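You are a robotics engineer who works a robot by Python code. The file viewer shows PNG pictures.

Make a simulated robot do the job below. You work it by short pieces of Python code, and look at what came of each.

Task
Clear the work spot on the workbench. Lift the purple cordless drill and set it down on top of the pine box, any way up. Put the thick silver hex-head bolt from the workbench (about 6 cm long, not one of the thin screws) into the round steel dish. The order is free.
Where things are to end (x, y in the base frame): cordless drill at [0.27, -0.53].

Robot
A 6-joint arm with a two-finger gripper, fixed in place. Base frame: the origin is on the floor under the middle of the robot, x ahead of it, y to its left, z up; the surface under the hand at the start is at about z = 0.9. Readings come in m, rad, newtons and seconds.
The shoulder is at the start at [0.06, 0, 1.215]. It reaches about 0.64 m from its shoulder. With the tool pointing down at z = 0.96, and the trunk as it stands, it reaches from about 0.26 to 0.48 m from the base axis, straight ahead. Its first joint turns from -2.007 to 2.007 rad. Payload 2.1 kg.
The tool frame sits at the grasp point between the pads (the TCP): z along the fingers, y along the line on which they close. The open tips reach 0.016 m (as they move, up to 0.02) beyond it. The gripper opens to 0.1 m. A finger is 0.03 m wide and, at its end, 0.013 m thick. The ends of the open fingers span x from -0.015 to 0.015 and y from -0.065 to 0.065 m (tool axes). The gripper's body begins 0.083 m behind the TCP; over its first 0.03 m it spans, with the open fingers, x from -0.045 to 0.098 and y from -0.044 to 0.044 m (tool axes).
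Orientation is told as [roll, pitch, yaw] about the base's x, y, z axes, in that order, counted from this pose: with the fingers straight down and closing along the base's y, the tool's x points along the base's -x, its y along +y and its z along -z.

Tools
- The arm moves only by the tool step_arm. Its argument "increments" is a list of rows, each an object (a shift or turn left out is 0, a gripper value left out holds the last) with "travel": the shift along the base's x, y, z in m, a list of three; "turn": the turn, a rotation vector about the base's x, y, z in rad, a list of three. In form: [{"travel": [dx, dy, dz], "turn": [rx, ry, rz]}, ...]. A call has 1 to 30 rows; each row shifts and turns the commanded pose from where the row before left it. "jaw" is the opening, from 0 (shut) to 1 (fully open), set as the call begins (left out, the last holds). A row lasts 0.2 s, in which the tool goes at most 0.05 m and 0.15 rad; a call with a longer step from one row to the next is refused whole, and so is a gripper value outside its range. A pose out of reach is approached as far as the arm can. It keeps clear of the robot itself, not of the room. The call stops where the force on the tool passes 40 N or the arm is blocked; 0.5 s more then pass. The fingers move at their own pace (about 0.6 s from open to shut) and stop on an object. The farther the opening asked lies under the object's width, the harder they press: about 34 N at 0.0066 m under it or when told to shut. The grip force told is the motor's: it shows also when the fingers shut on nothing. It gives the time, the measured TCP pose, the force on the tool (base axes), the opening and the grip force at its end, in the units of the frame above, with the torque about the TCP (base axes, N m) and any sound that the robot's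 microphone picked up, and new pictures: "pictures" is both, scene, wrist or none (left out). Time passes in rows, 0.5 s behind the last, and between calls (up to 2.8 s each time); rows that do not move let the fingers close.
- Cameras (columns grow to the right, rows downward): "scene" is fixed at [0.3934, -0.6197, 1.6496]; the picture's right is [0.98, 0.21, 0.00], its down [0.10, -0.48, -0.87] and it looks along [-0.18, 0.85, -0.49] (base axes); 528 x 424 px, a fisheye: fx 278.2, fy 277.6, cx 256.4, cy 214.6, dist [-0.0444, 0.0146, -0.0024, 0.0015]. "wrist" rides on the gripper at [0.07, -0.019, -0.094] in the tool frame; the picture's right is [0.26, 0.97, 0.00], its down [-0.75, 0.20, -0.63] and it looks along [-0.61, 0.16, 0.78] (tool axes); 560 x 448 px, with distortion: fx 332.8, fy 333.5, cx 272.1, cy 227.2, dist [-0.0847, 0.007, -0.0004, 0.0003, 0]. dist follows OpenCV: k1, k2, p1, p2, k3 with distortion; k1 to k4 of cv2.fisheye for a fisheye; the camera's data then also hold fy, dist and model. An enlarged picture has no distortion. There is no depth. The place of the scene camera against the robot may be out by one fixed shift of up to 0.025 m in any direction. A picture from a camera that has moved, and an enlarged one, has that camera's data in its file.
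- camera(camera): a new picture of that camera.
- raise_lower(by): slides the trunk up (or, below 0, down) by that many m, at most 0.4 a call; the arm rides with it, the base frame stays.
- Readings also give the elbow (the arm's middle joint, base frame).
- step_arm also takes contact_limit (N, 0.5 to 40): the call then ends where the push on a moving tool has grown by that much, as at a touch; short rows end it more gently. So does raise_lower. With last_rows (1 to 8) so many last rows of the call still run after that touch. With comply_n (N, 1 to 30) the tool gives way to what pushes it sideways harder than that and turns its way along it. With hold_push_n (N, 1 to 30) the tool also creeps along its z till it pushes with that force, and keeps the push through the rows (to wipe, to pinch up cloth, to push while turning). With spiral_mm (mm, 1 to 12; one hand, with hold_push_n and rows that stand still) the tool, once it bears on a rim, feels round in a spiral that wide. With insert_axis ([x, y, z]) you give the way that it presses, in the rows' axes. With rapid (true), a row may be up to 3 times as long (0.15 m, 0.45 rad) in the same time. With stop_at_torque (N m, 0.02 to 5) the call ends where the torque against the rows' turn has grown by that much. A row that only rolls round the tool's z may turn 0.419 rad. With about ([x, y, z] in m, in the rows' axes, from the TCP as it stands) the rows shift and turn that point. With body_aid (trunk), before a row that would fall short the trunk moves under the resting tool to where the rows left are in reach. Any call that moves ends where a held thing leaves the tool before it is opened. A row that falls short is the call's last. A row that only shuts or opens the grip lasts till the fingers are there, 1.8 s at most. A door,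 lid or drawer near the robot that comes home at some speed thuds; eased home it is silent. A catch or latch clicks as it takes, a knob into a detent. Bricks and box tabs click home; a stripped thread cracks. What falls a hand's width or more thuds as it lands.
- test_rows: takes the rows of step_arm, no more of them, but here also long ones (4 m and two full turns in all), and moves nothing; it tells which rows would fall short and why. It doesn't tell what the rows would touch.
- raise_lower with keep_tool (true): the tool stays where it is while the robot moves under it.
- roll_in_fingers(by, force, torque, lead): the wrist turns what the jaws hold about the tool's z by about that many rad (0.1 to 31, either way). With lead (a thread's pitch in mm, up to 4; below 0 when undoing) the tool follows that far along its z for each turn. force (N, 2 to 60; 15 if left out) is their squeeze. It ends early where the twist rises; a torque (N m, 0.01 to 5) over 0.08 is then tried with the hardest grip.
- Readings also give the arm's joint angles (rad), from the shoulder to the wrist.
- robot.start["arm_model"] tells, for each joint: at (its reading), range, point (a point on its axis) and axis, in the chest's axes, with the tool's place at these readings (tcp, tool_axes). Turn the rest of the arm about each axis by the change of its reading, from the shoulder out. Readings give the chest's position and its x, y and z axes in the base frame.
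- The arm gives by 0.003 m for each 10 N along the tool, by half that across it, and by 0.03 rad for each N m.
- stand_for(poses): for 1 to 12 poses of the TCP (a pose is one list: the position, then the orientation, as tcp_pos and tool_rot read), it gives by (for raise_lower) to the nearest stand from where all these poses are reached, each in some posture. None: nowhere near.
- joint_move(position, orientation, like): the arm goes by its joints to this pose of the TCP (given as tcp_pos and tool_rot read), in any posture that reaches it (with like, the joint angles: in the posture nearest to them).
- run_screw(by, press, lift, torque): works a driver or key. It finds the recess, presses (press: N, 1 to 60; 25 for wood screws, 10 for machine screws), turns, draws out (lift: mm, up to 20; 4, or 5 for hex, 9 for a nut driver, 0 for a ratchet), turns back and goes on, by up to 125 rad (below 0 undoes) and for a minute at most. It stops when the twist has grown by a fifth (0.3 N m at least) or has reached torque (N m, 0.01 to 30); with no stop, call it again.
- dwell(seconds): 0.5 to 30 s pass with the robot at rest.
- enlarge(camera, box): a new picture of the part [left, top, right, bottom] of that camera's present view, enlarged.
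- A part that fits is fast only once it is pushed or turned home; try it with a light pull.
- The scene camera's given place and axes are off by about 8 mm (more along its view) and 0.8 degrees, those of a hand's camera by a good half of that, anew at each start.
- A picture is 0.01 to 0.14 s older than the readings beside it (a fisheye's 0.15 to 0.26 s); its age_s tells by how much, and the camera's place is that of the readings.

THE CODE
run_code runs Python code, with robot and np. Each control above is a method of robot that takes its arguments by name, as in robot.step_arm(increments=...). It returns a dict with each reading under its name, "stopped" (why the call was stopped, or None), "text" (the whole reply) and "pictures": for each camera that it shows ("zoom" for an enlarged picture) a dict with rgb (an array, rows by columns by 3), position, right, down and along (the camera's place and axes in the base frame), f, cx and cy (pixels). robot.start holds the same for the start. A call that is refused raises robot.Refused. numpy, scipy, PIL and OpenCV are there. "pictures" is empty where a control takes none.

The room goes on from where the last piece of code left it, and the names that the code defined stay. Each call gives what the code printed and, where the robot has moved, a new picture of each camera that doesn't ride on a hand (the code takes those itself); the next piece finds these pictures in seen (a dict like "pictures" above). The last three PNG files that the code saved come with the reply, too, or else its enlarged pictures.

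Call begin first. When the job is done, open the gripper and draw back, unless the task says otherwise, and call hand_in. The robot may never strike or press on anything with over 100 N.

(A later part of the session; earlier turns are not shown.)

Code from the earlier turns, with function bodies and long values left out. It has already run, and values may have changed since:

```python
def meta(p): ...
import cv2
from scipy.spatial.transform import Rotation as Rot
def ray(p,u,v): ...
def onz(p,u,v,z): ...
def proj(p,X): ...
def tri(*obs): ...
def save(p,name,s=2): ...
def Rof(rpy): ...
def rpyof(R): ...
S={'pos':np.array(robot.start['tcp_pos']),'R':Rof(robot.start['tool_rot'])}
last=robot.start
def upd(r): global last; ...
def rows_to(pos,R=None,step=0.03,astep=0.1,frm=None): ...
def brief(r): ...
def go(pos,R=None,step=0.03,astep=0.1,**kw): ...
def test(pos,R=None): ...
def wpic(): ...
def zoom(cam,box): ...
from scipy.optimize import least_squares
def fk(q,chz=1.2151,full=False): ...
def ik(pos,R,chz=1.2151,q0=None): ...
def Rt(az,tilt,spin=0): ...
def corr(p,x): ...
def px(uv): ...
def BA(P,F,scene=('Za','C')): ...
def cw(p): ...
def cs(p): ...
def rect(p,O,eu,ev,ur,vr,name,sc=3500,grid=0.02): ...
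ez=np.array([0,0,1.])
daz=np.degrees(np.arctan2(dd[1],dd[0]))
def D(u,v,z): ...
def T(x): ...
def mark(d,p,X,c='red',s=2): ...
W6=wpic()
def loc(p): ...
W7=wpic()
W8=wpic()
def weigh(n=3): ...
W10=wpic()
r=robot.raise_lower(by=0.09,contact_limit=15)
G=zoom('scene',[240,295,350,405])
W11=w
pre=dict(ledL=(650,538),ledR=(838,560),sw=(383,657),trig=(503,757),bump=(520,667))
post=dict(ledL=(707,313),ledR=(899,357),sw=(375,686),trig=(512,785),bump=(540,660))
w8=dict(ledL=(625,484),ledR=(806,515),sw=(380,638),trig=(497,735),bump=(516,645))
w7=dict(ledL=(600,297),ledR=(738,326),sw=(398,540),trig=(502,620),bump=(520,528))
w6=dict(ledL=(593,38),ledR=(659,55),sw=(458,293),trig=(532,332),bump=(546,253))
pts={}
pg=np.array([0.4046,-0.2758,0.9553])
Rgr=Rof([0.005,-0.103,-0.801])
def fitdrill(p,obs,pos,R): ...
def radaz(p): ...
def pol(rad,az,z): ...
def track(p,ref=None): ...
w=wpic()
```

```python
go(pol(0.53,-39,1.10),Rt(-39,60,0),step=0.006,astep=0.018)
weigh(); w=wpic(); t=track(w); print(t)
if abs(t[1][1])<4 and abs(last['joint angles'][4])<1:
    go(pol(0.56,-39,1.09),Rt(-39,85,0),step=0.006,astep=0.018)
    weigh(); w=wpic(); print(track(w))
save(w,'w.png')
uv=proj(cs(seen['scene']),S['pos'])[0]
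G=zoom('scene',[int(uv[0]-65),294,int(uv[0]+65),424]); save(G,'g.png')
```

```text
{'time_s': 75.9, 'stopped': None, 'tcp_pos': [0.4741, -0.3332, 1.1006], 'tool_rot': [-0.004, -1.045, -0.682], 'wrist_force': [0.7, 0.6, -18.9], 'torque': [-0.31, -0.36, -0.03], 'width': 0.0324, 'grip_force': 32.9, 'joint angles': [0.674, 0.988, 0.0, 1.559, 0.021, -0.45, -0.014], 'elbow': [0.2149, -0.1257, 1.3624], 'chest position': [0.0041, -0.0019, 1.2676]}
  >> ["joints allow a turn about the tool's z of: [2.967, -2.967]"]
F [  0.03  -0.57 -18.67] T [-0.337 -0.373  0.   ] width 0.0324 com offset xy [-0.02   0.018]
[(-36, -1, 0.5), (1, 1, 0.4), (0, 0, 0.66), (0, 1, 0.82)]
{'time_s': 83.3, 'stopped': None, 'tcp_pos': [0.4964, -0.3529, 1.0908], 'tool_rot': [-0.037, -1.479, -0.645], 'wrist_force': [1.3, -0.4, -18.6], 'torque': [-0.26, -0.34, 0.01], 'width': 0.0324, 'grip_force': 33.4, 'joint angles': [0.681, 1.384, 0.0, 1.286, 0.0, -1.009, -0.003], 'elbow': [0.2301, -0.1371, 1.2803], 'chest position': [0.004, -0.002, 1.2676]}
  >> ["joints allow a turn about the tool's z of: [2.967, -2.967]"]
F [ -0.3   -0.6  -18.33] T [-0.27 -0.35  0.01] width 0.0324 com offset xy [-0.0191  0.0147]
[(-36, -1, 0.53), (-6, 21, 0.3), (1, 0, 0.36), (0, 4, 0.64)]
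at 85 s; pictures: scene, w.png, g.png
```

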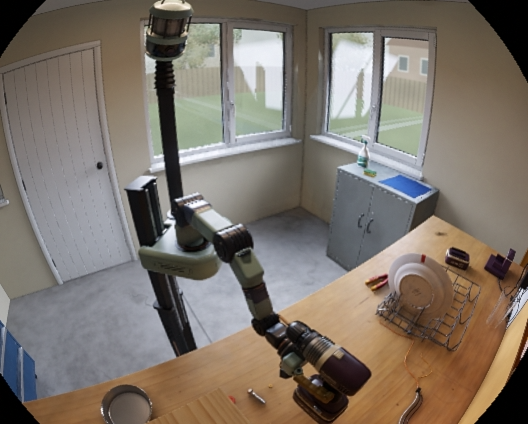

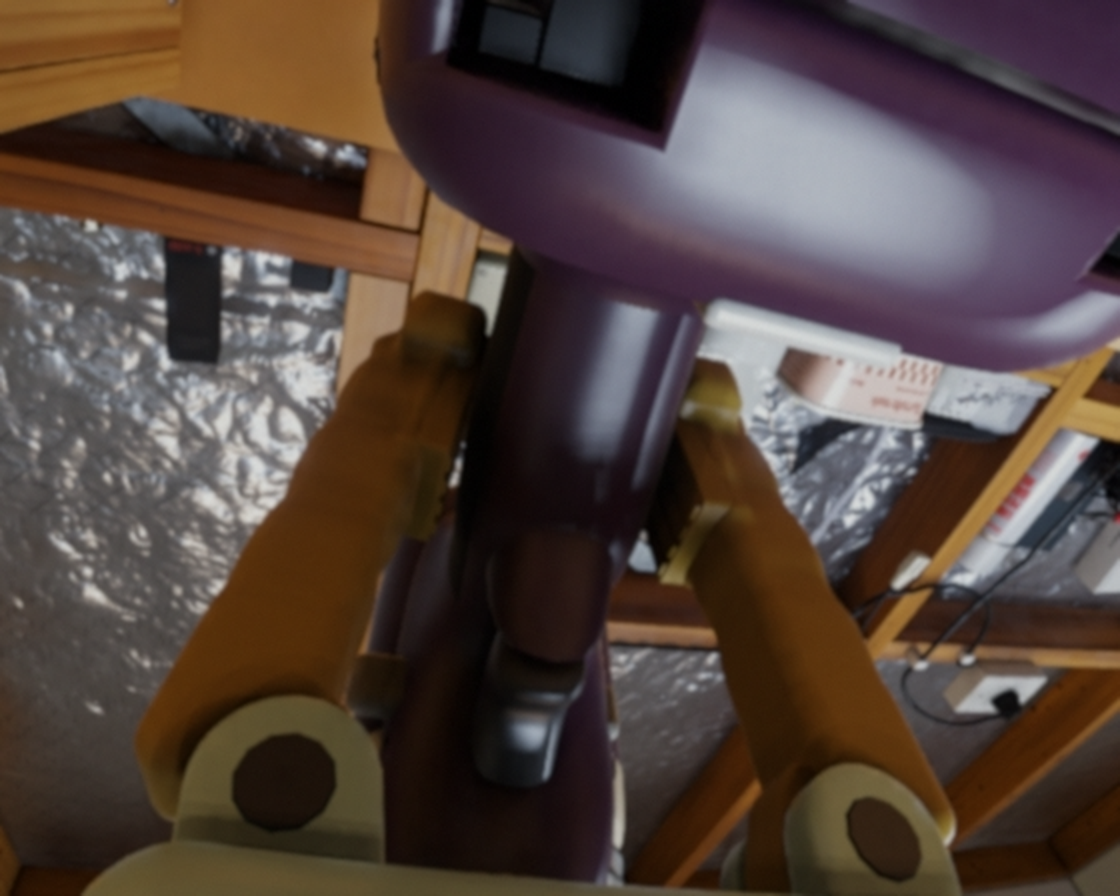

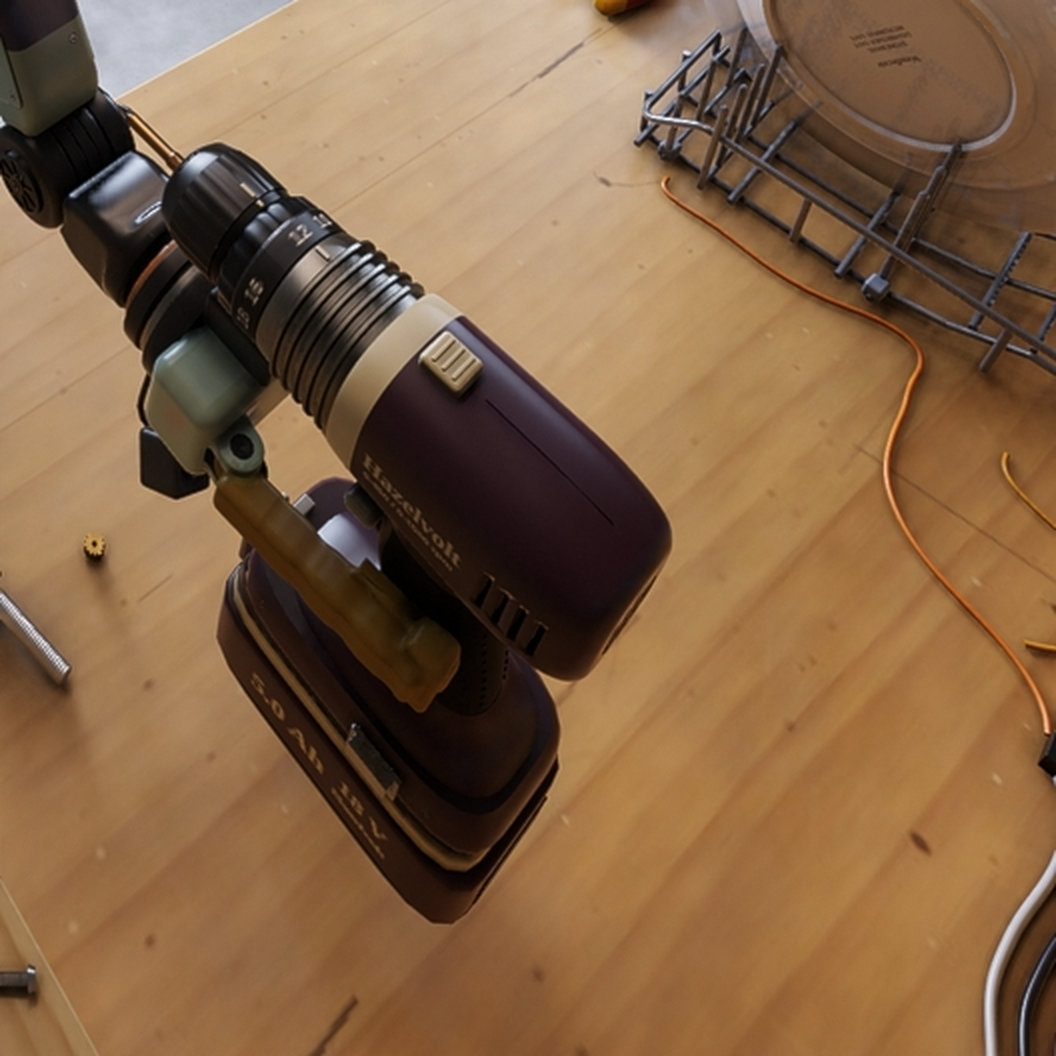

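```python
def path(poses,**kw):
    rows=[];frm=(S['pos'],S['R'])
    for pos,R in poses:
        rows+=rows_to(pos,R,kw.get('step',0.01),kw.get('astep',0.03),frm=frm);frm=(np.array(pos),R)
    return rows
def run(rows,**kw):
    for i in range(0,len(rows),30):
        r=robot.step_arm(increments=rows[i:i+30],**kw);upd(r)
        if r['stopped']: break
    brief(r);return r
r=robot.raise_lower(by=0.06,contact_limit=20);upd(r);brief(r)
go(pol(0.585,-39,1.27),Rt(-39,85,0),step=0.007)
w=wpic();print(track(w)); save(w,'w.png')
print(ik(pol(0.595,-68.4,1.27),Rt(-68.4,85,0),1.3276),ik(pol(0.595,-68.4,1.21),Rt(-68.4,85,0),1.3276))
```

```text
{'time_s': 89.0, 'stopped': None, 'tcp_pos': [0.497, -0.3536, 1.149], 'tool_rot': [0.003, -1.483, -0.683], 'wrist_force': [-0.4, -0.6, -17.8], 'torque': [-0.29, -0.34, 0.02], 'width': 0.0324, 'grip_force': 33.6, 'joint angles': [0.681, 1.391, 0.0, 1.279, 0.002, -1.016, 0.0], 'elbow': [0.2323, -0.1396, 1.3354], 'chest position': [0.0036, -0.003, 1.3266]}
{'time_s': 93.6, 'stopped': None, 'tcp_pos': [0.5154, -0.3677, 1.2699], 'tool_rot': [0.003, -1.483, -0.683], 'wrist_force': [-0.9, 0.4, -18.4], 'torque': [-0.27, -0.35, 0.0], 'width': 0.0324, 'grip_force': 33.8, 'joint angles': [0.677, 1.012, 0.0, 1.374, 0.005, -0.731, -0.003], 'elbow': [0.2168, -0.1244, 1.4179], 'chest position': [0.0038, -0.0031, 1.3266]}
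  >> ["joints allow a turn about the tool's z of: [2.967, -2.967]"]
[(-36, -1, 0.51), (-7, 22, 0.29), (0, 0, 0.26), (0, 4, 0.61)]
(array([ 1.194,  1.083,  0.   ,  1.231, -0.   , -0.656,  0.   ]), 0.0) (array([ 1.194,  1.293,  0.   ,  1.113, -0.   , -0.749,  0.   ]), 0.0)
at 94 s; pictures: scene, w.png
```

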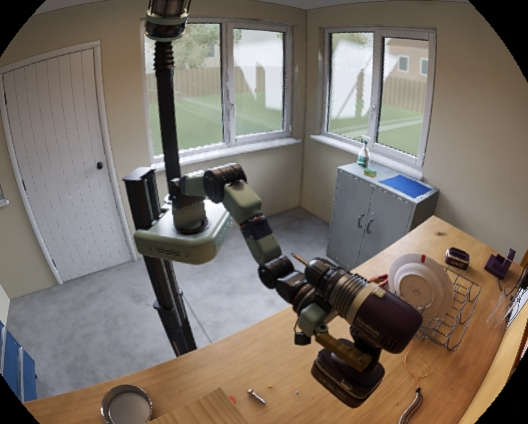

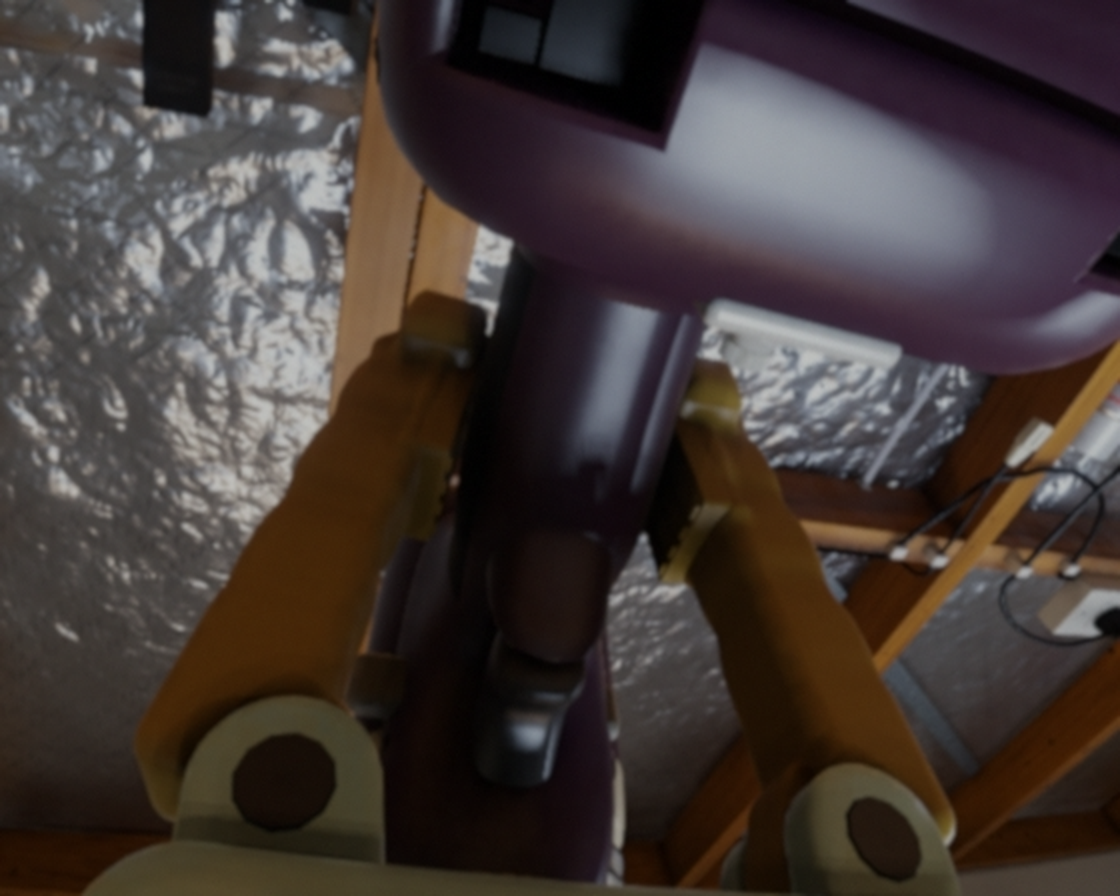

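```python
G=zoom('scene',[280,250,440,410]); save(G,'g.png')
ru=pol(1,-39,0)-[0.06,0,0];rv=np.array([-ru[1],ru[0],0])
O=np.r_[S['pos'][:2],0]
rect(cs(G),O-0.036*rv,ru,ez,(-0.14,0.1),(1.1,1.35),'r.png')
rect(cs(G),O,ru,ez,(-0.24,0.1),(1.15,1.45),'r2.png',sc=3000)
```

```text
at 94 s; pictures: g.png, r.png, r2.png
```

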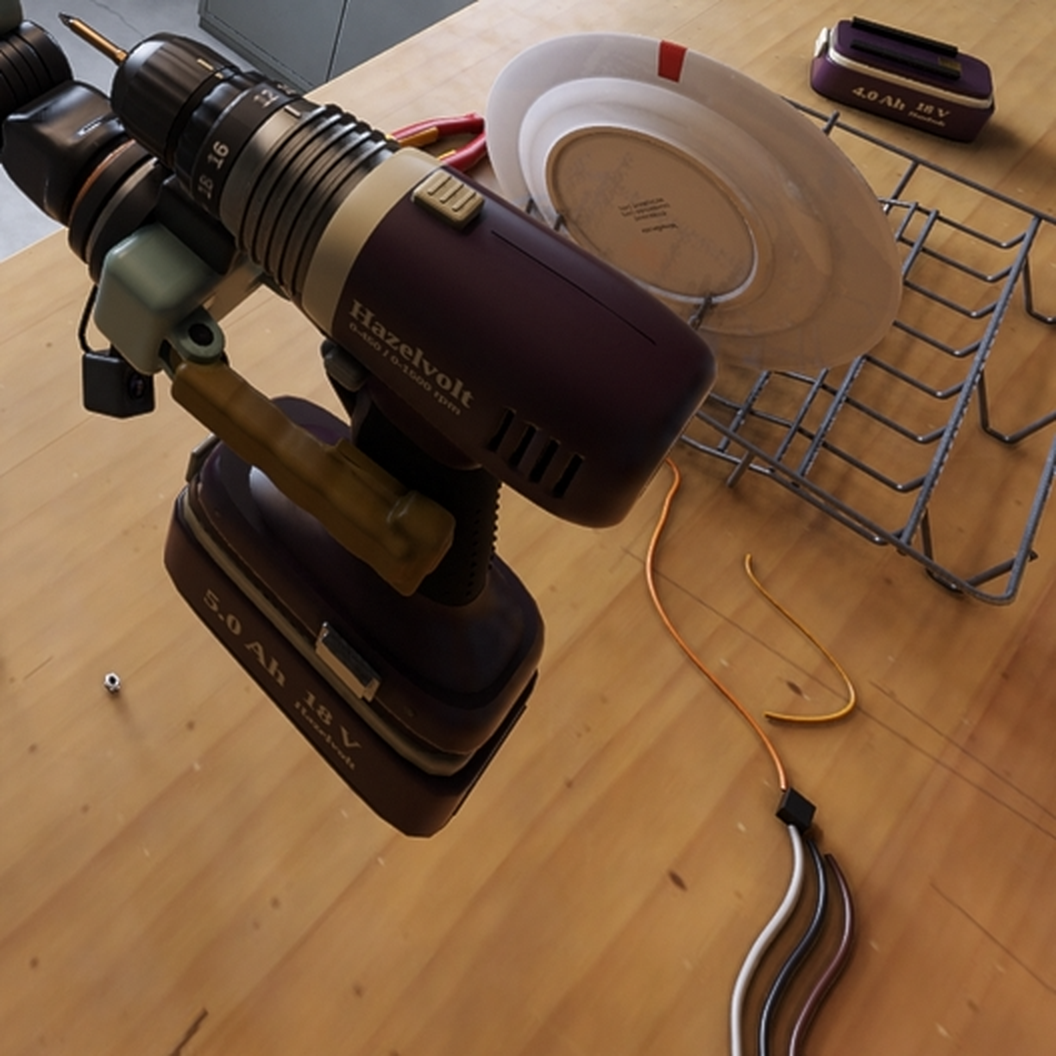

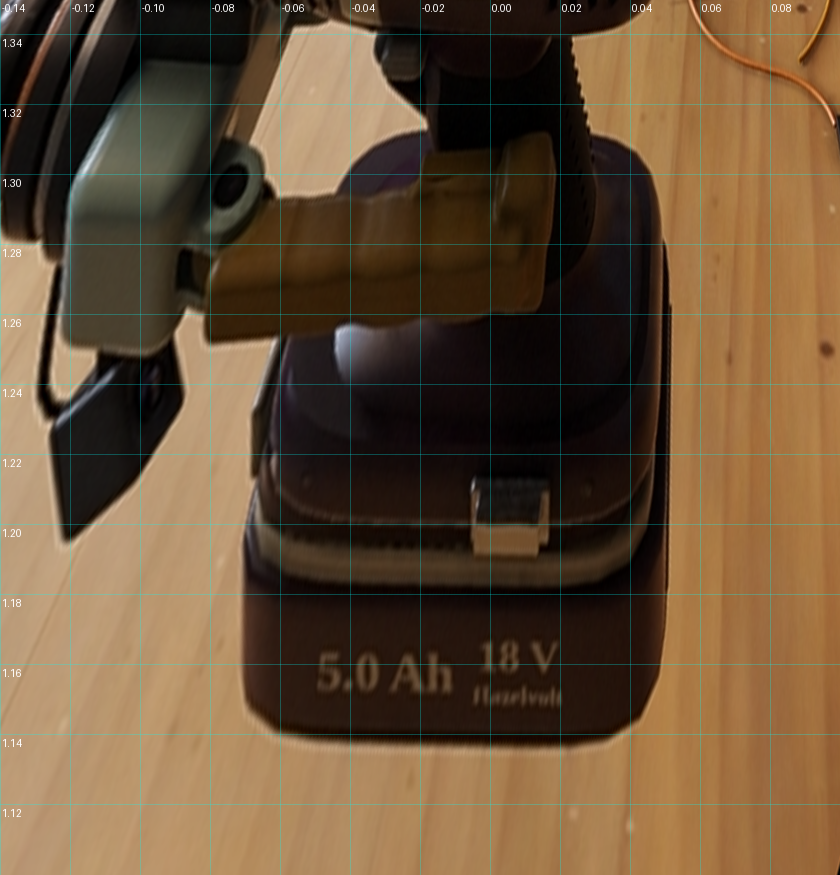

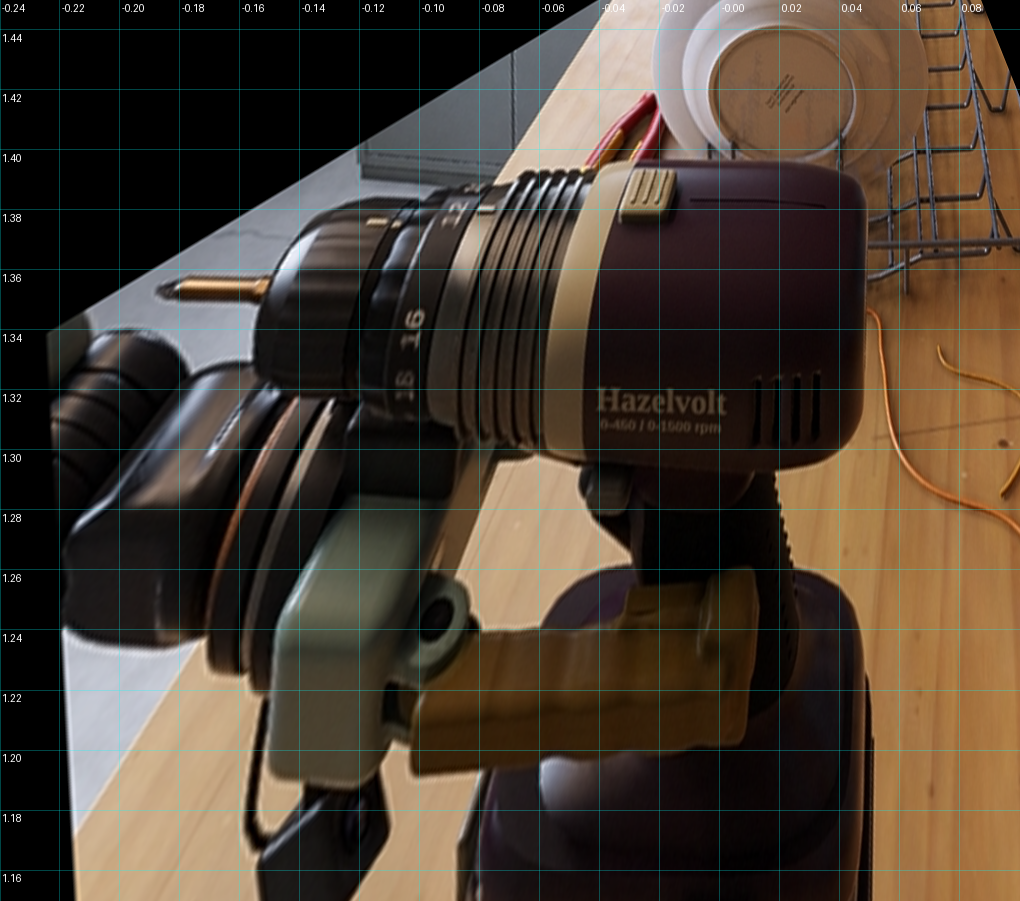

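```python
azs=np.linspace(-39,-68.4,30)[1:]
poses=[(pol(0.585+0.008*i/28,a,1.27),Rt(a,85,0)) for i,a in enumerate(azs)]
run(path(poses,step=0.012,astep=0.03))
weigh(2)
w=wpic();print(track(w)); save(w,'w.png')
G=zoom('scene',[60,250,330,424]); save(G,'g.png')
```

```text
{'time_s': 100.6, 'stopped': None, 'tcp_pos': [0.2761, -0.55, 1.2704], 'tool_rot': [-0.004, -1.488, -1.189], 'wrist_force': [0.8, 0.0, -18.3], 'torque': [-0.43, -0.15, -0.02], 'width': 0.0324, 'grip_force': 33.3, 'joint angles': [1.199, 1.04, 0.0, 1.312, -0.007, -0.702, 0.005], 'elbow': [0.1336, -0.1893, 1.4123], 'chest position': [0.0027, -0.0042, 1.326]}
  >> ["joints allow a turn about the tool's z of: [2.967, -2.967]"]
F [  0.55   0.   -18.65] T [-0.425 -0.155  0.005] width 0.0324 com offset xy [-0.0083  0.0228]
[(-1, 2, 0.56), (0, -1, 0.33), (-4, 13, 0.22), (-5, -6, 0.5)]
at 102 s; pictures: scene, w.png, g.png
```

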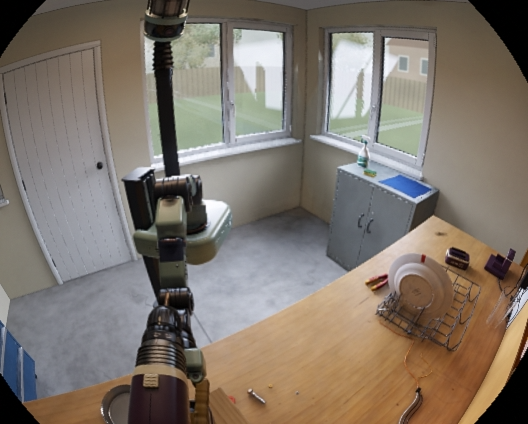

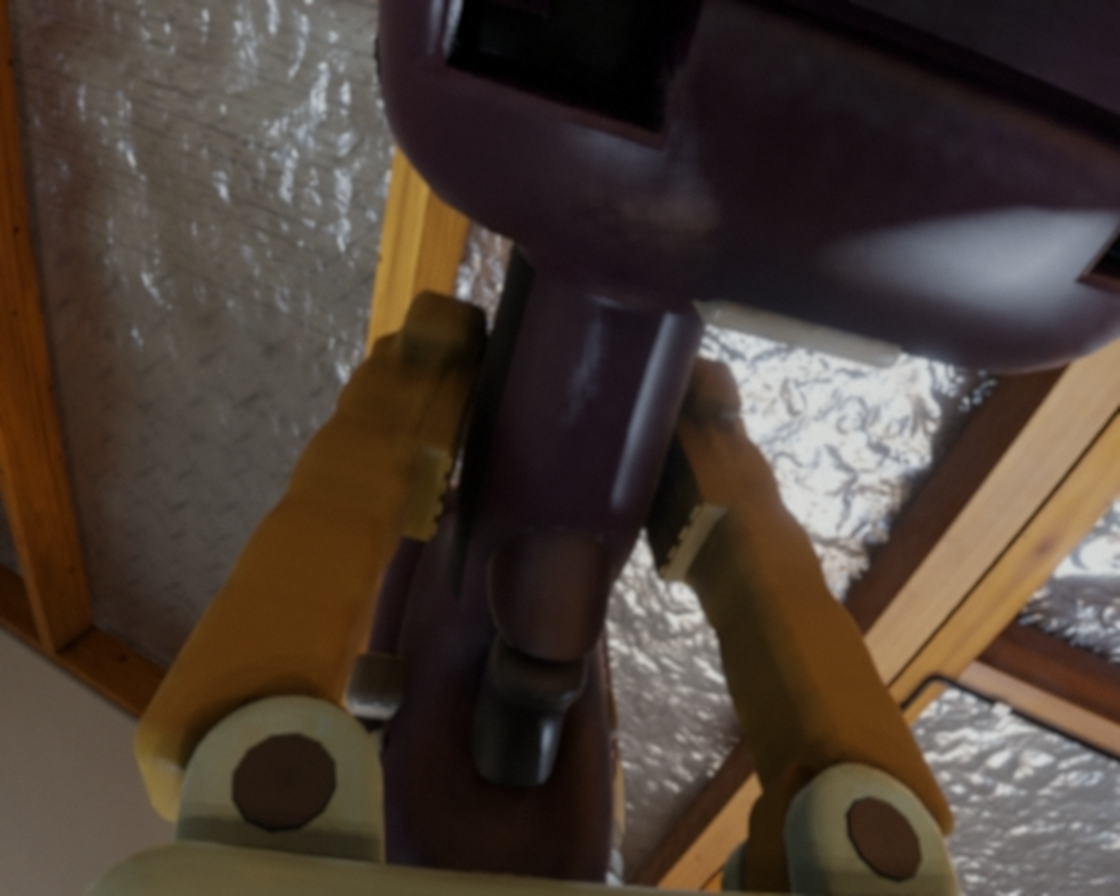

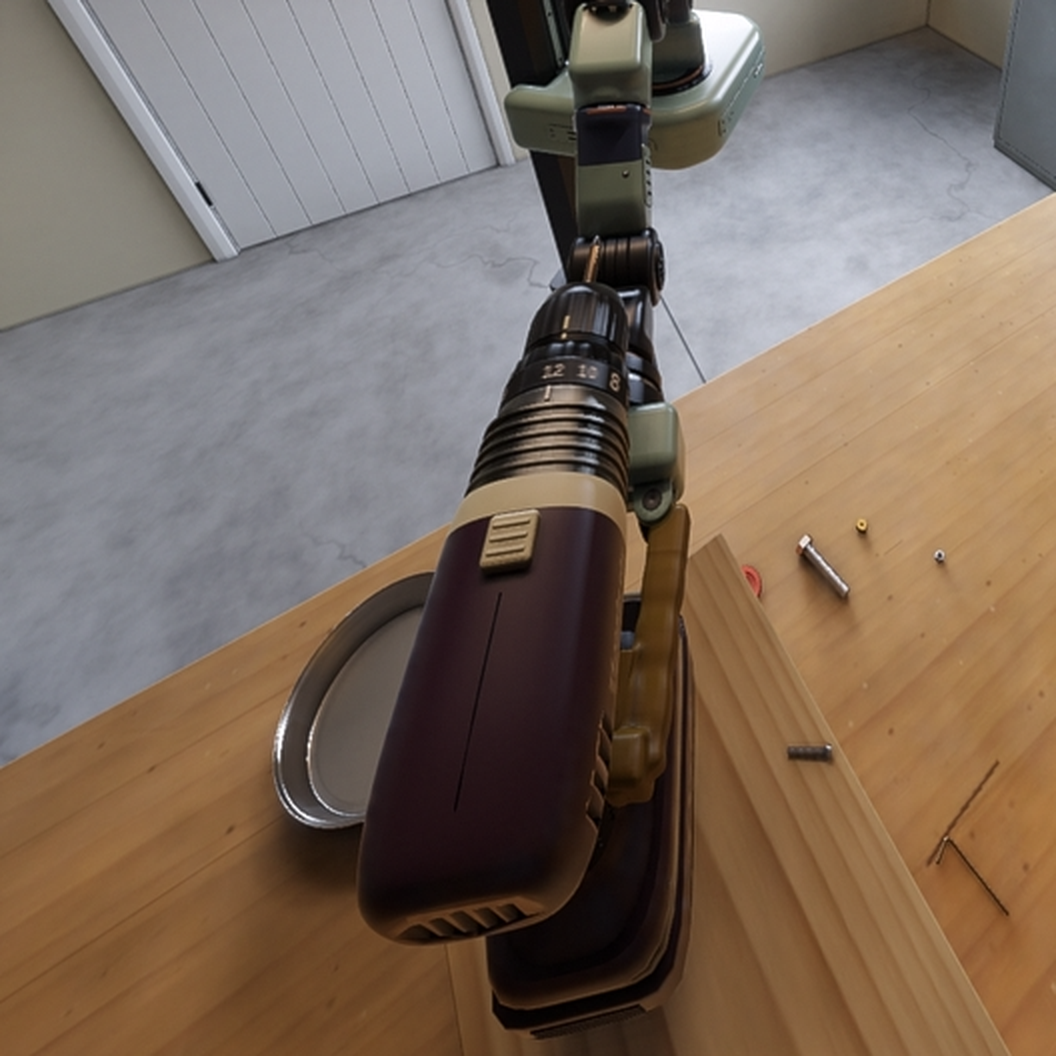

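```python
Rp=Rt(-68.4,85.5,0)
go([0.2775,-0.551,1.234],Rp,step=0.004,contact_limit=8)
r=robot.step_arm(increments=[{'travel':[0,0,-0.001]}]*22,contact_limit=9);upd(r);brief(r)
weigh(2)
```

```text
{'time_s': 104.0, 'stopped': None, 'tcp_pos': [0.2787, -0.5505, 1.2349], 'tool_rot': [-0.004, -1.488, -1.189], 'wrist_force': [-0.2, 0.0, -18.4], 'torque': [-0.44, -0.14, 0.01], 'width': 0.0324, 'grip_force': 33.1, 'joint angles': [1.192, 1.166, 0.0, 1.25, 0.002, -0.764, -0.002], 'elbow': [0.1353, -0.1964, 1.3865], 'chest position': [0.0025, -0.0044, 1.326]}
  >> ["joints allow a turn about the tool's z of: [2.967, -2.967]"]
{'time_s': 107.8, 'stopped': "stopped in row 16: the force on the tool changed by as much as was asked; the commanded pose now lies on the row's line, as far along as the tool got", 'tcp_pos': [0.2794, -0.5506, 1.2246], 'tool_rot': [0.03, -1.503, -1.222], 'wrist_force': [0.6, -0.3, -15.7], 'torque': [-0.62, -0.32, -0.03], 'width': 0.0324, 'grip_force': 33.1, 'joint angles': [1.192, 1.223, 0.0, 1.206, 0.005, -0.792, -0.002], 'elbow': [0.1406, -0.2005, 1.3699], 'chest position': [0.0006, -0.0021, 1.3272]}
  >> ["joints allow a turn about the tool's z of: [2.967, -2.967]", "stopped in row 16: the force on the tool changed by as much as was asked; the commanded pose now lies on the row's line, as far along as the tool got"]
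F [ -0.65  -0.8  -11.9 ] T [-0.675 -0.375 -0.04 ] width 0.0324 com offset xy [-0.0315  0.0567]
at 109 s; pictures: scene
```

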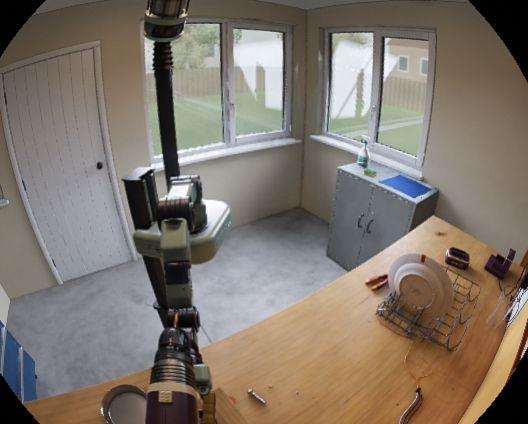

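```python
ru=pol(1,-68.4,0)-[0.06,0,0];rv=np.array([-ru[1],ru[0],0])
for i in range(5):
    r=robot.step_arm(increments=[{'travel':[0,0,-0.0007]}]*2+[{}]*3);upd(r)
    Fm,Tm=weigh(2)
    print(r['tcp_pos'],np.degrees(np.arccos(-S['R'][2,2])).round(2),'T about tangent',Tm@rv,'about radial',Tm@ru)
    if Fm[2]>-2: break
w=wpic(); save(w,'w.png')
```

```text
F [ -0.05  -1.1  -10.55] T [-0.84  -0.565 -0.035] width 0.0324 com offset xy [-0.0536  0.0796]
[0.2776, -0.5508, 1.2248] 86.29 T about tangent -0.9890026204129743 about radial 0.2160990902717326
F [-1.   -1.6  -3.05] T [-0.785 -0.665 -0.055] width 0.0324 com offset xy [-0.218   0.2574]
[0.2774, -0.5495, 1.2237] 86.32 T about tangent -0.9746773689575882 about radial 0.32932358925821514
F [-0.4  -3.35  1.15] T [-0.955 -0.83  -0.08 ] width 0.0324 com offset xy [ 0.7217 -0.8304]
[0.2771, -0.5495, 1.2236] 86.33 T about tangent -1.193479922751563 about radial 0.4201555354733814
at 115 s; pictures: scene, w.png
```

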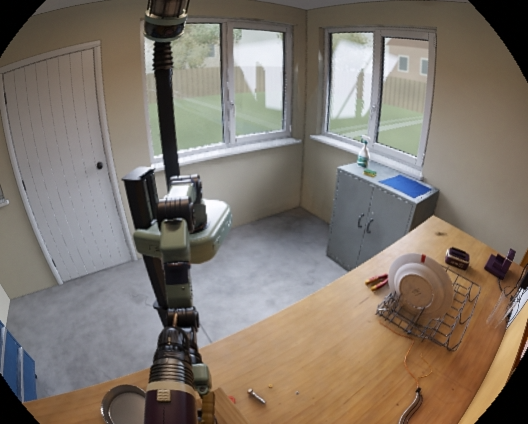

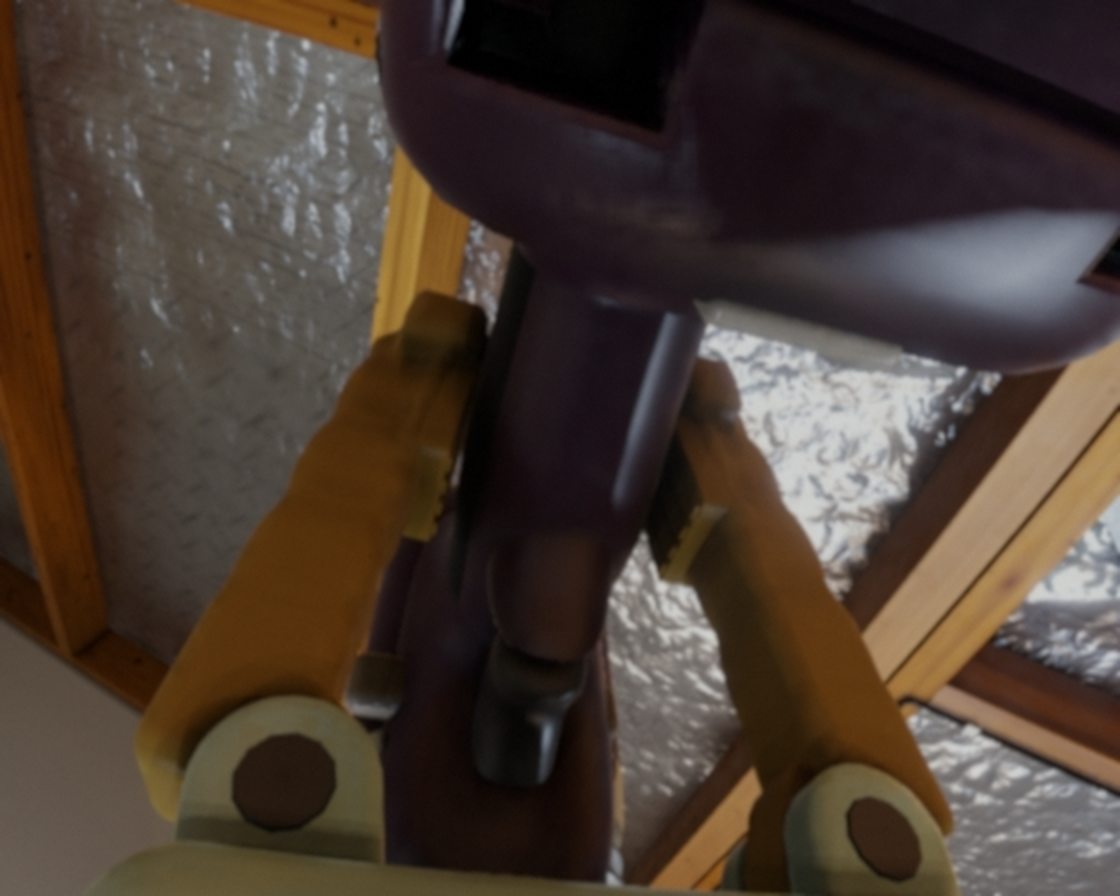

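```python
for i in range(5):
    r=robot.step_arm(increments=[{'turn':(-rv*0.004).tolist()}]*3+[{}]*2,about=(ru*0.03-ez*0.133).tolist());upd(r)
    Fm,Tm=weigh(2)
    print(r['stopped'],r['tcp_pos'],np.degrees(np.arccos(-S['R'][2,2])).round(2),'T about tangent',(Tm@rv).round(2),'about radial',(Tm@ru).round(2),'F rad',(Fm@ru).round(1))
    if Tm@rv>-0.3 or abs(Fm[2])>8: break
```

```text
F [ 1.45 -3.85  1.05] T [-0.52 -0.44 -0.01] width 0.0324 com offset xy [ 0.419  -0.4952]
None [0.2769, -0.5494, 1.2234] 86.33 T about tangent -0.65 about radial 0.22 F rad 4.1
F [ 1.6  -5.45  3.9 ] T [-0.31  -0.355 -0.06 ] width 0.0324 com offset xy [ 0.091  -0.0795]
None [0.2767, -0.5489, 1.2234] 86.55 T about tangent -0.42 about radial 0.22 F rad 5.7
F [ 1.55 -6.7   6.55] T [ 0.03 -0.27 -0.01] width 0.0324 com offset xy [0.0412 0.0046]
None [0.2763, -0.5465, 1.2236] 87.01 T about tangent -0.07 about radial 0.26 F rad 6.8
at 122 s; pictures: scene
```

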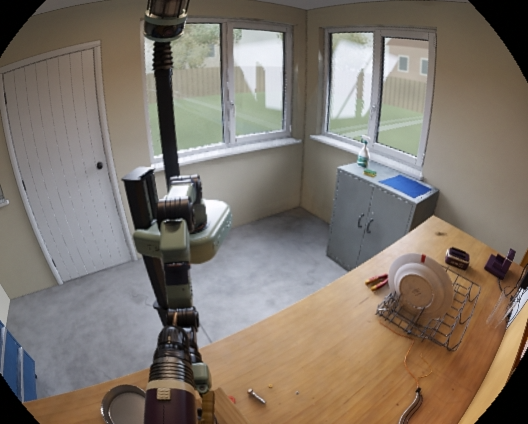

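```python
r=robot.step_arm(increments=[{'travel':(ru*0.0006+ez*0.0007).tolist()}]*2+[{}]*2);upd(r)
Fm,Tm=weigh(2);print(r['tcp_pos'],(Tm@rv).round(2),(Tm@ru).round(2),(Fm@ru).round(1),(Fm@rv).round(1))
Ga=zoom('scene',[60,250,330,424])
r=robot.step_arm(increments=[{}]*4,jaw=0.37);upd(r);brief(r)
r=robot.step_arm(increments=[{}]*4,jaw=0.75);upd(r);brief(r)
Fm,Tm=weigh(2)
w=wpic(); save(w,'w.png')
G=zoom('scene',[60,250,330,424]); save(G,'g.png')
```

```text
F [ 1.45 -3.55  0.75] T [-0.015 -0.285 -0.035] width 0.0324 com offset xy [ 0.38 -0.02]
[0.2762, -0.5464, 1.2236] -0.12 0.26 3.8 0.0
{'time_s': 126.0, 'stopped': None, 'tcp_pos': [0.2769, -0.5461, 1.2247], 'tool_rot': [0.156, -1.515, -1.351], 'wrist_force': [0.2, -3.2, -4.8], 'torque': [-0.3, -0.14, 0.0], 'width': 0.0365, 'grip_force': 0.2, 'joint angles': [1.194, 1.216, 0.0, 1.241, 0.0, -0.834, 0.009], 'elbow': [0.1387, -0.2006, 1.3709], 'chest position': [0.0009, -0.0021, 1.3276]}
  >> ['mean force: [0.48, -2.08, -6.57]', "joints allow a turn about the tool's z of: [2.967, -2.967]"]
{'time_s': 128.5, 'stopped': None, 'tcp_pos': [0.2763, -0.5445, 1.2263], 'tool_rot': [0.206, -1.529, -1.399], 'wrist_force': [0.6, 0.7, 0.0], 'torque': [-0.03, -0.03, -0.03], 'width': 0.0745, 'grip_force': 0.1, 'joint angles': [1.194, 1.227, 0.0, 1.234, -0.002, -0.848, 0.009], 'elbow': [0.1392, -0.2004, 1.3719], 'chest position': [0.0012, -0.0002, 1.3261]}
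  >> ['mean force: [0.15, 0.02, -0.59]', "joints allow a turn about the tool's z of: [2.967, -2.967]"]
F [-0.1   0.1  -0.95] T [-0.025  0.     0.005] width 0.0745 com offset xy [0.     0.0263]
at 130 s; pictures: scene, w.png, g.png
```

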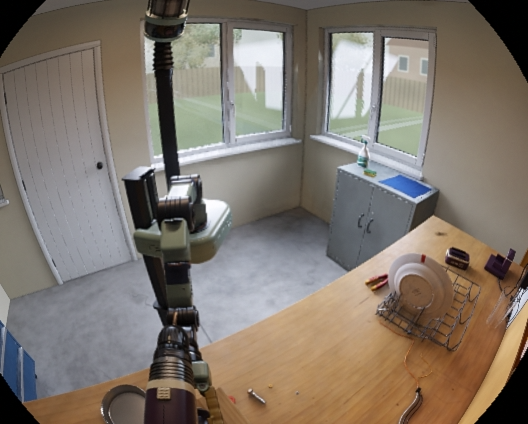

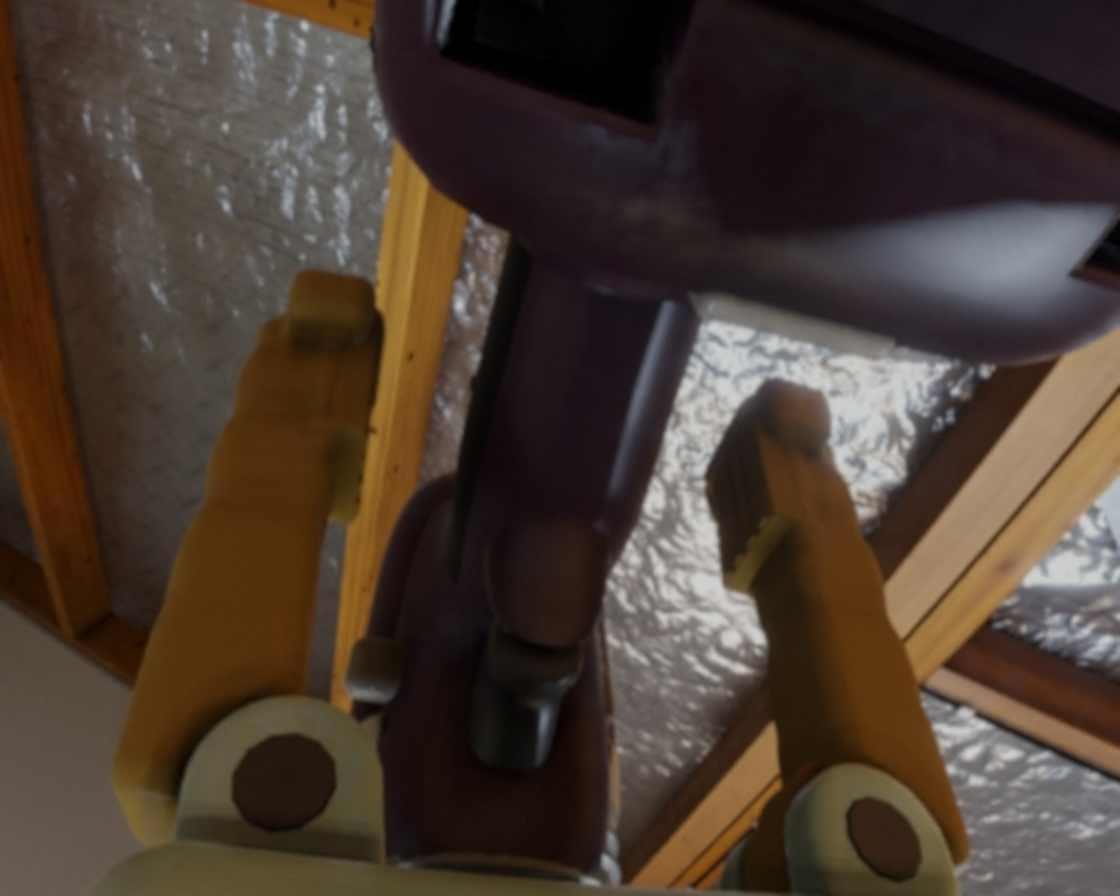

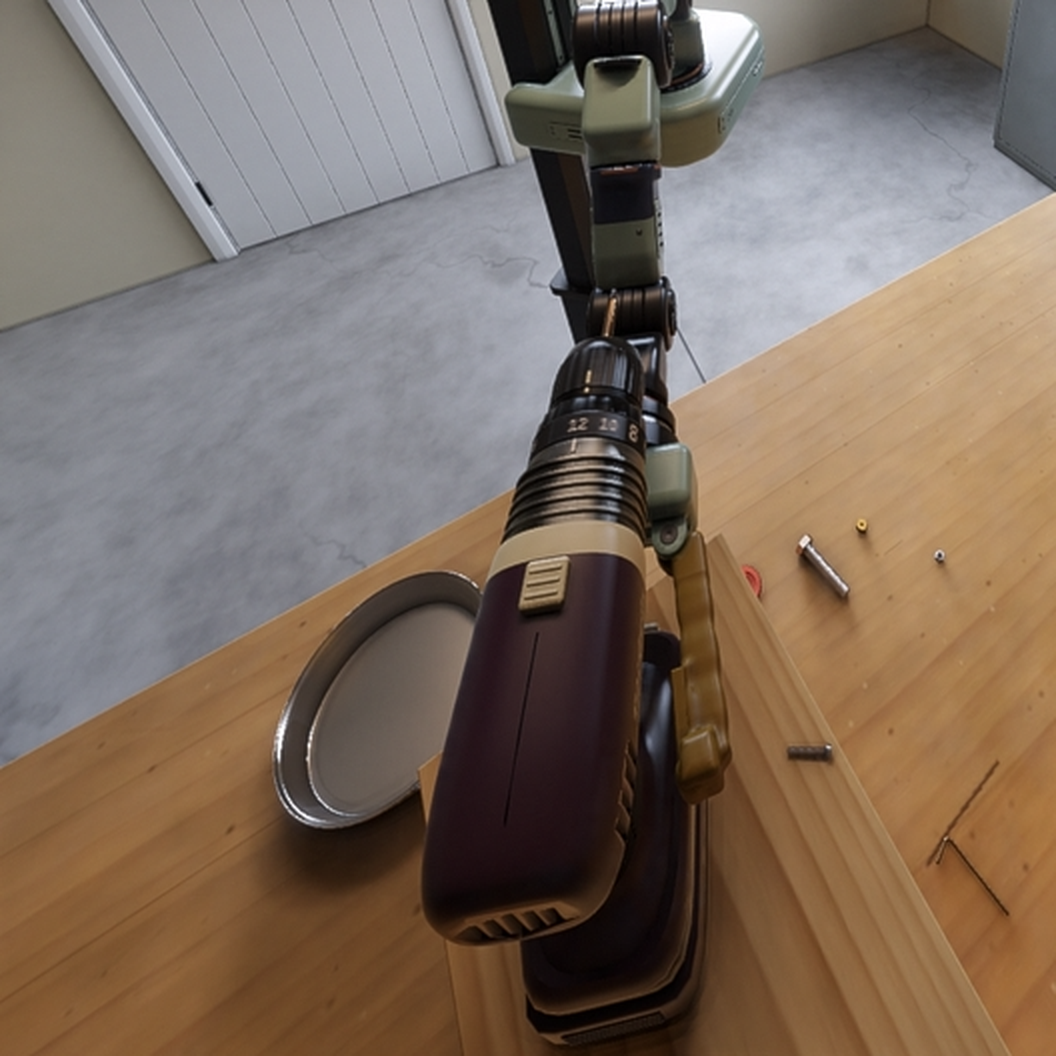

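```python
r=robot.step_arm(increments=[{'travel':[0,0,-0.002]}]*4+[{}]*2,contact_limit=4);upd(r);brief(r)
weigh(2)
r=robot.step_arm(increments=[{'travel':(-ru*0.005).tolist()}]*27,contact_limit=4);upd(r);brief(r)
w=wpic(); save(w,'w.png')
G=zoom('scene',[60,250,330,424]); save(G,'g.png')
```

```text
{'time_s': 131.1, 'stopped': None, 'tcp_pos': [0.2775, -0.5446, 1.2126], 'tool_rot': [0.001, -1.529, -1.196], 'wrist_force': [0.4, -0.5, 0.2], 'torque': [0.01, -0.02, 0.01], 'width': 0.0745, 'grip_force': 0.1, 'joint angles': [1.19, 1.274, 0.0, 1.201, 0.003, -0.86, -0.002], 'elbow': [0.1434, -0.2011, 1.3625], 'chest position': [0.0011, -0.0002, 1.3261]}
  >> ['mean force: [0.09, 0.05, -0.08]', "joints allow a turn about the tool's z of: [2.967, -2.967]"]
F [0.3  0.   0.05] T [ 0.    -0.03   0.015] width 0.0745 com offset xy [0.6 0. ]
{'time_s': 138.8, 'stopped': None, 'tcp_pos': [0.2298, -0.4269, 1.2107], 'tool_rot': [0.004, -1.53, -1.199], 'wrist_force': [0.4, 1.1, 0.2], 'torque': [0.01, 0.04, -0.02], 'width': 0.0745, 'grip_force': 0.2, 'joint angles': [1.19, 0.991, 0.0, 2.108, 0.002, -1.489, 0.0], 'elbow': [0.135, -0.1863, 1.4197], 'chest position': [0.0012, -0.0004, 1.3261]}
  >> ["joints allow a turn about the tool's z of: [2.967, -2.967]"]
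at 139 s; pictures: scene, w.png, g.png
```

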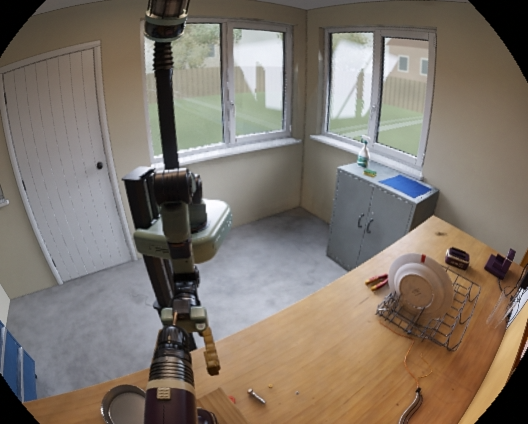

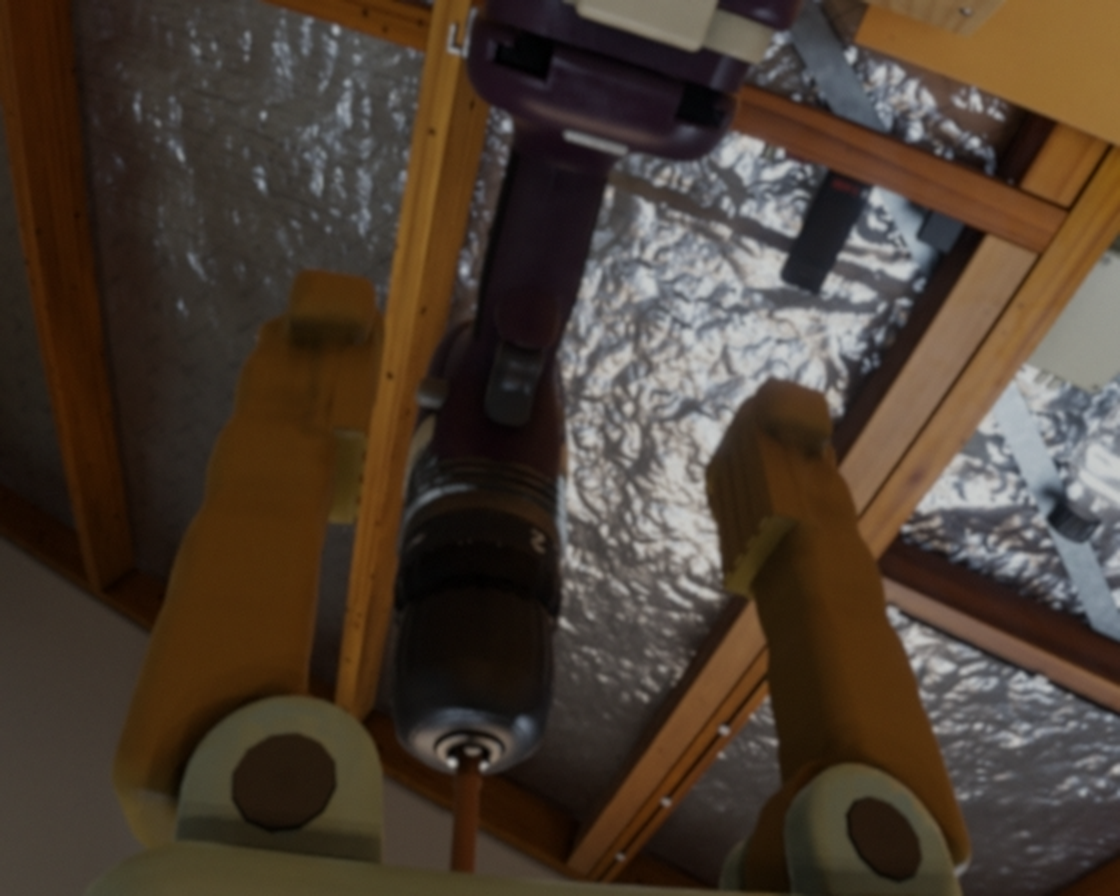

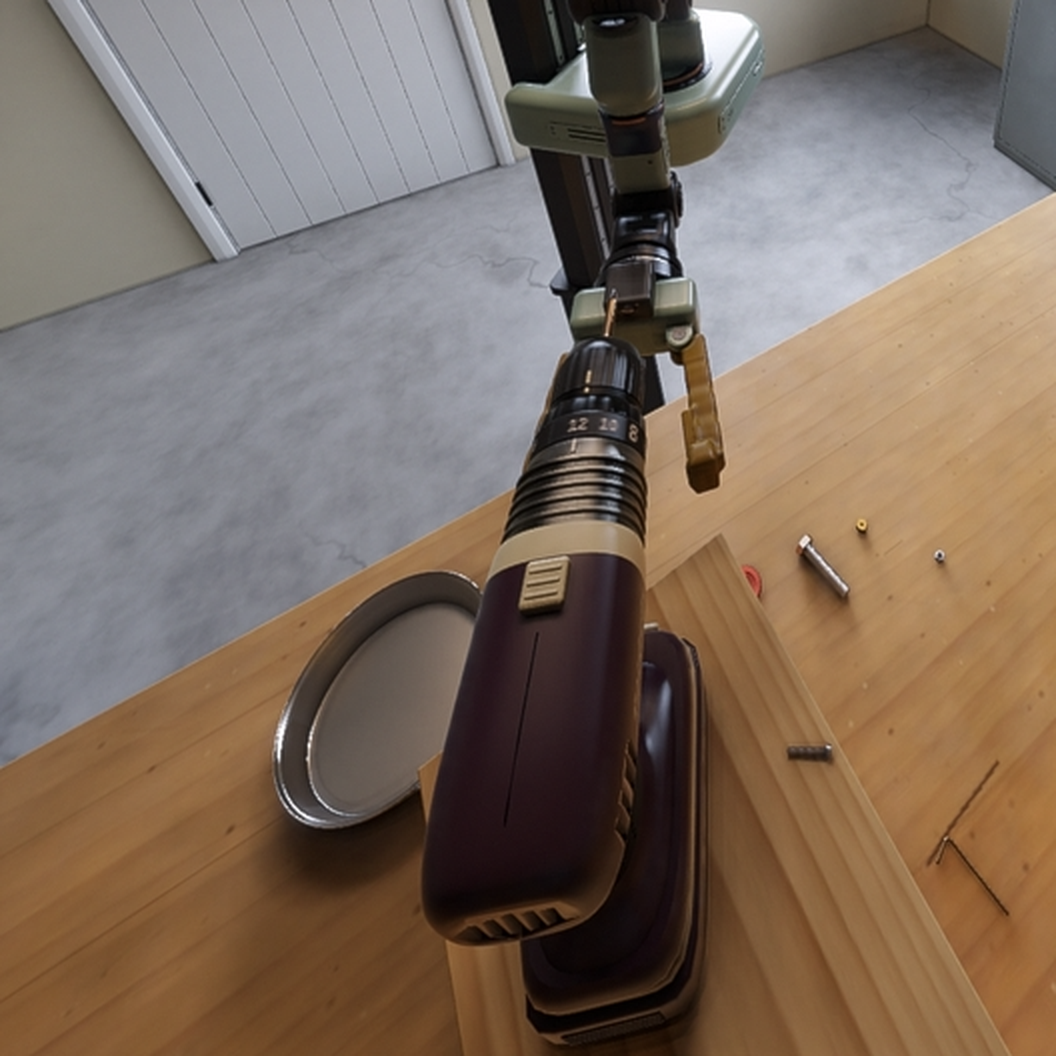

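```python
poses=[(pol(0.455,a,1.21),Rt(a,87.5,0)) for a in np.linspace(-68.4,-40,15)[1:]]
r=run(path(poses,step=0.02,astep=0.05),contact_limit=6)
if not r['stopped']:
    poses=[(pol(0.455-0.11*s,-40,1.21-0.05*s),Rt(-40,87.5*(1-s),0)) for s in np.linspace(0,1,21)[1:]]
    rows=path(poses,step=0.02,astep=0.08); print(robot.test_rows(increments=rows[:30])['text'])
    run(rows)
W12=wpic(); save(W12,'w.png')
```

```text
{'time_s': 148.3, 'stopped': None, 'tcp_pos': [0.4071, -0.2915, 1.2081], 'tool_rot': [-0.041, -1.528, -0.66], 'wrist_force': [-1.0, -0.2, -0.2], 'torque': [0.0, 0.01, 0.04], 'width': 0.0745, 'grip_force': 0.0, 'joint angles': [0.698, 1.004, 0.0, 2.122, 0.002, -1.513, -0.002], 'elbow': [0.2131, -0.1306, 1.422], 'chest position': [0.0013, 0.0001, 1.3261]}
  >> ["joints allow a turn about the tool's z of: [2.967, -2.967]"]
every row is in reach
{'time_s': 152.7, 'stopped': None, 'tcp_pos': [0.3244, -0.2208, 1.1634], 'tool_rot': [0.001, 0.006, -0.7], 'wrist_force': [1.4, 0.8, 0.1], 'torque': [0.01, 0.01, -0.02], 'width': 0.0745, 'grip_force': 0.0, 'joint angles': [0.695, 0.702, 0.0, 1.478, 0.003, 0.965, 0.003], 'elbow': [0.1853, -0.1034, 1.4756], 'chest position': [0.0015, -0.0005, 1.3262]}
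  >> ["joints allow a turn about the tool's z of: [2.967, -2.967]"]
at 153 s; pictures: scene, w.png
```

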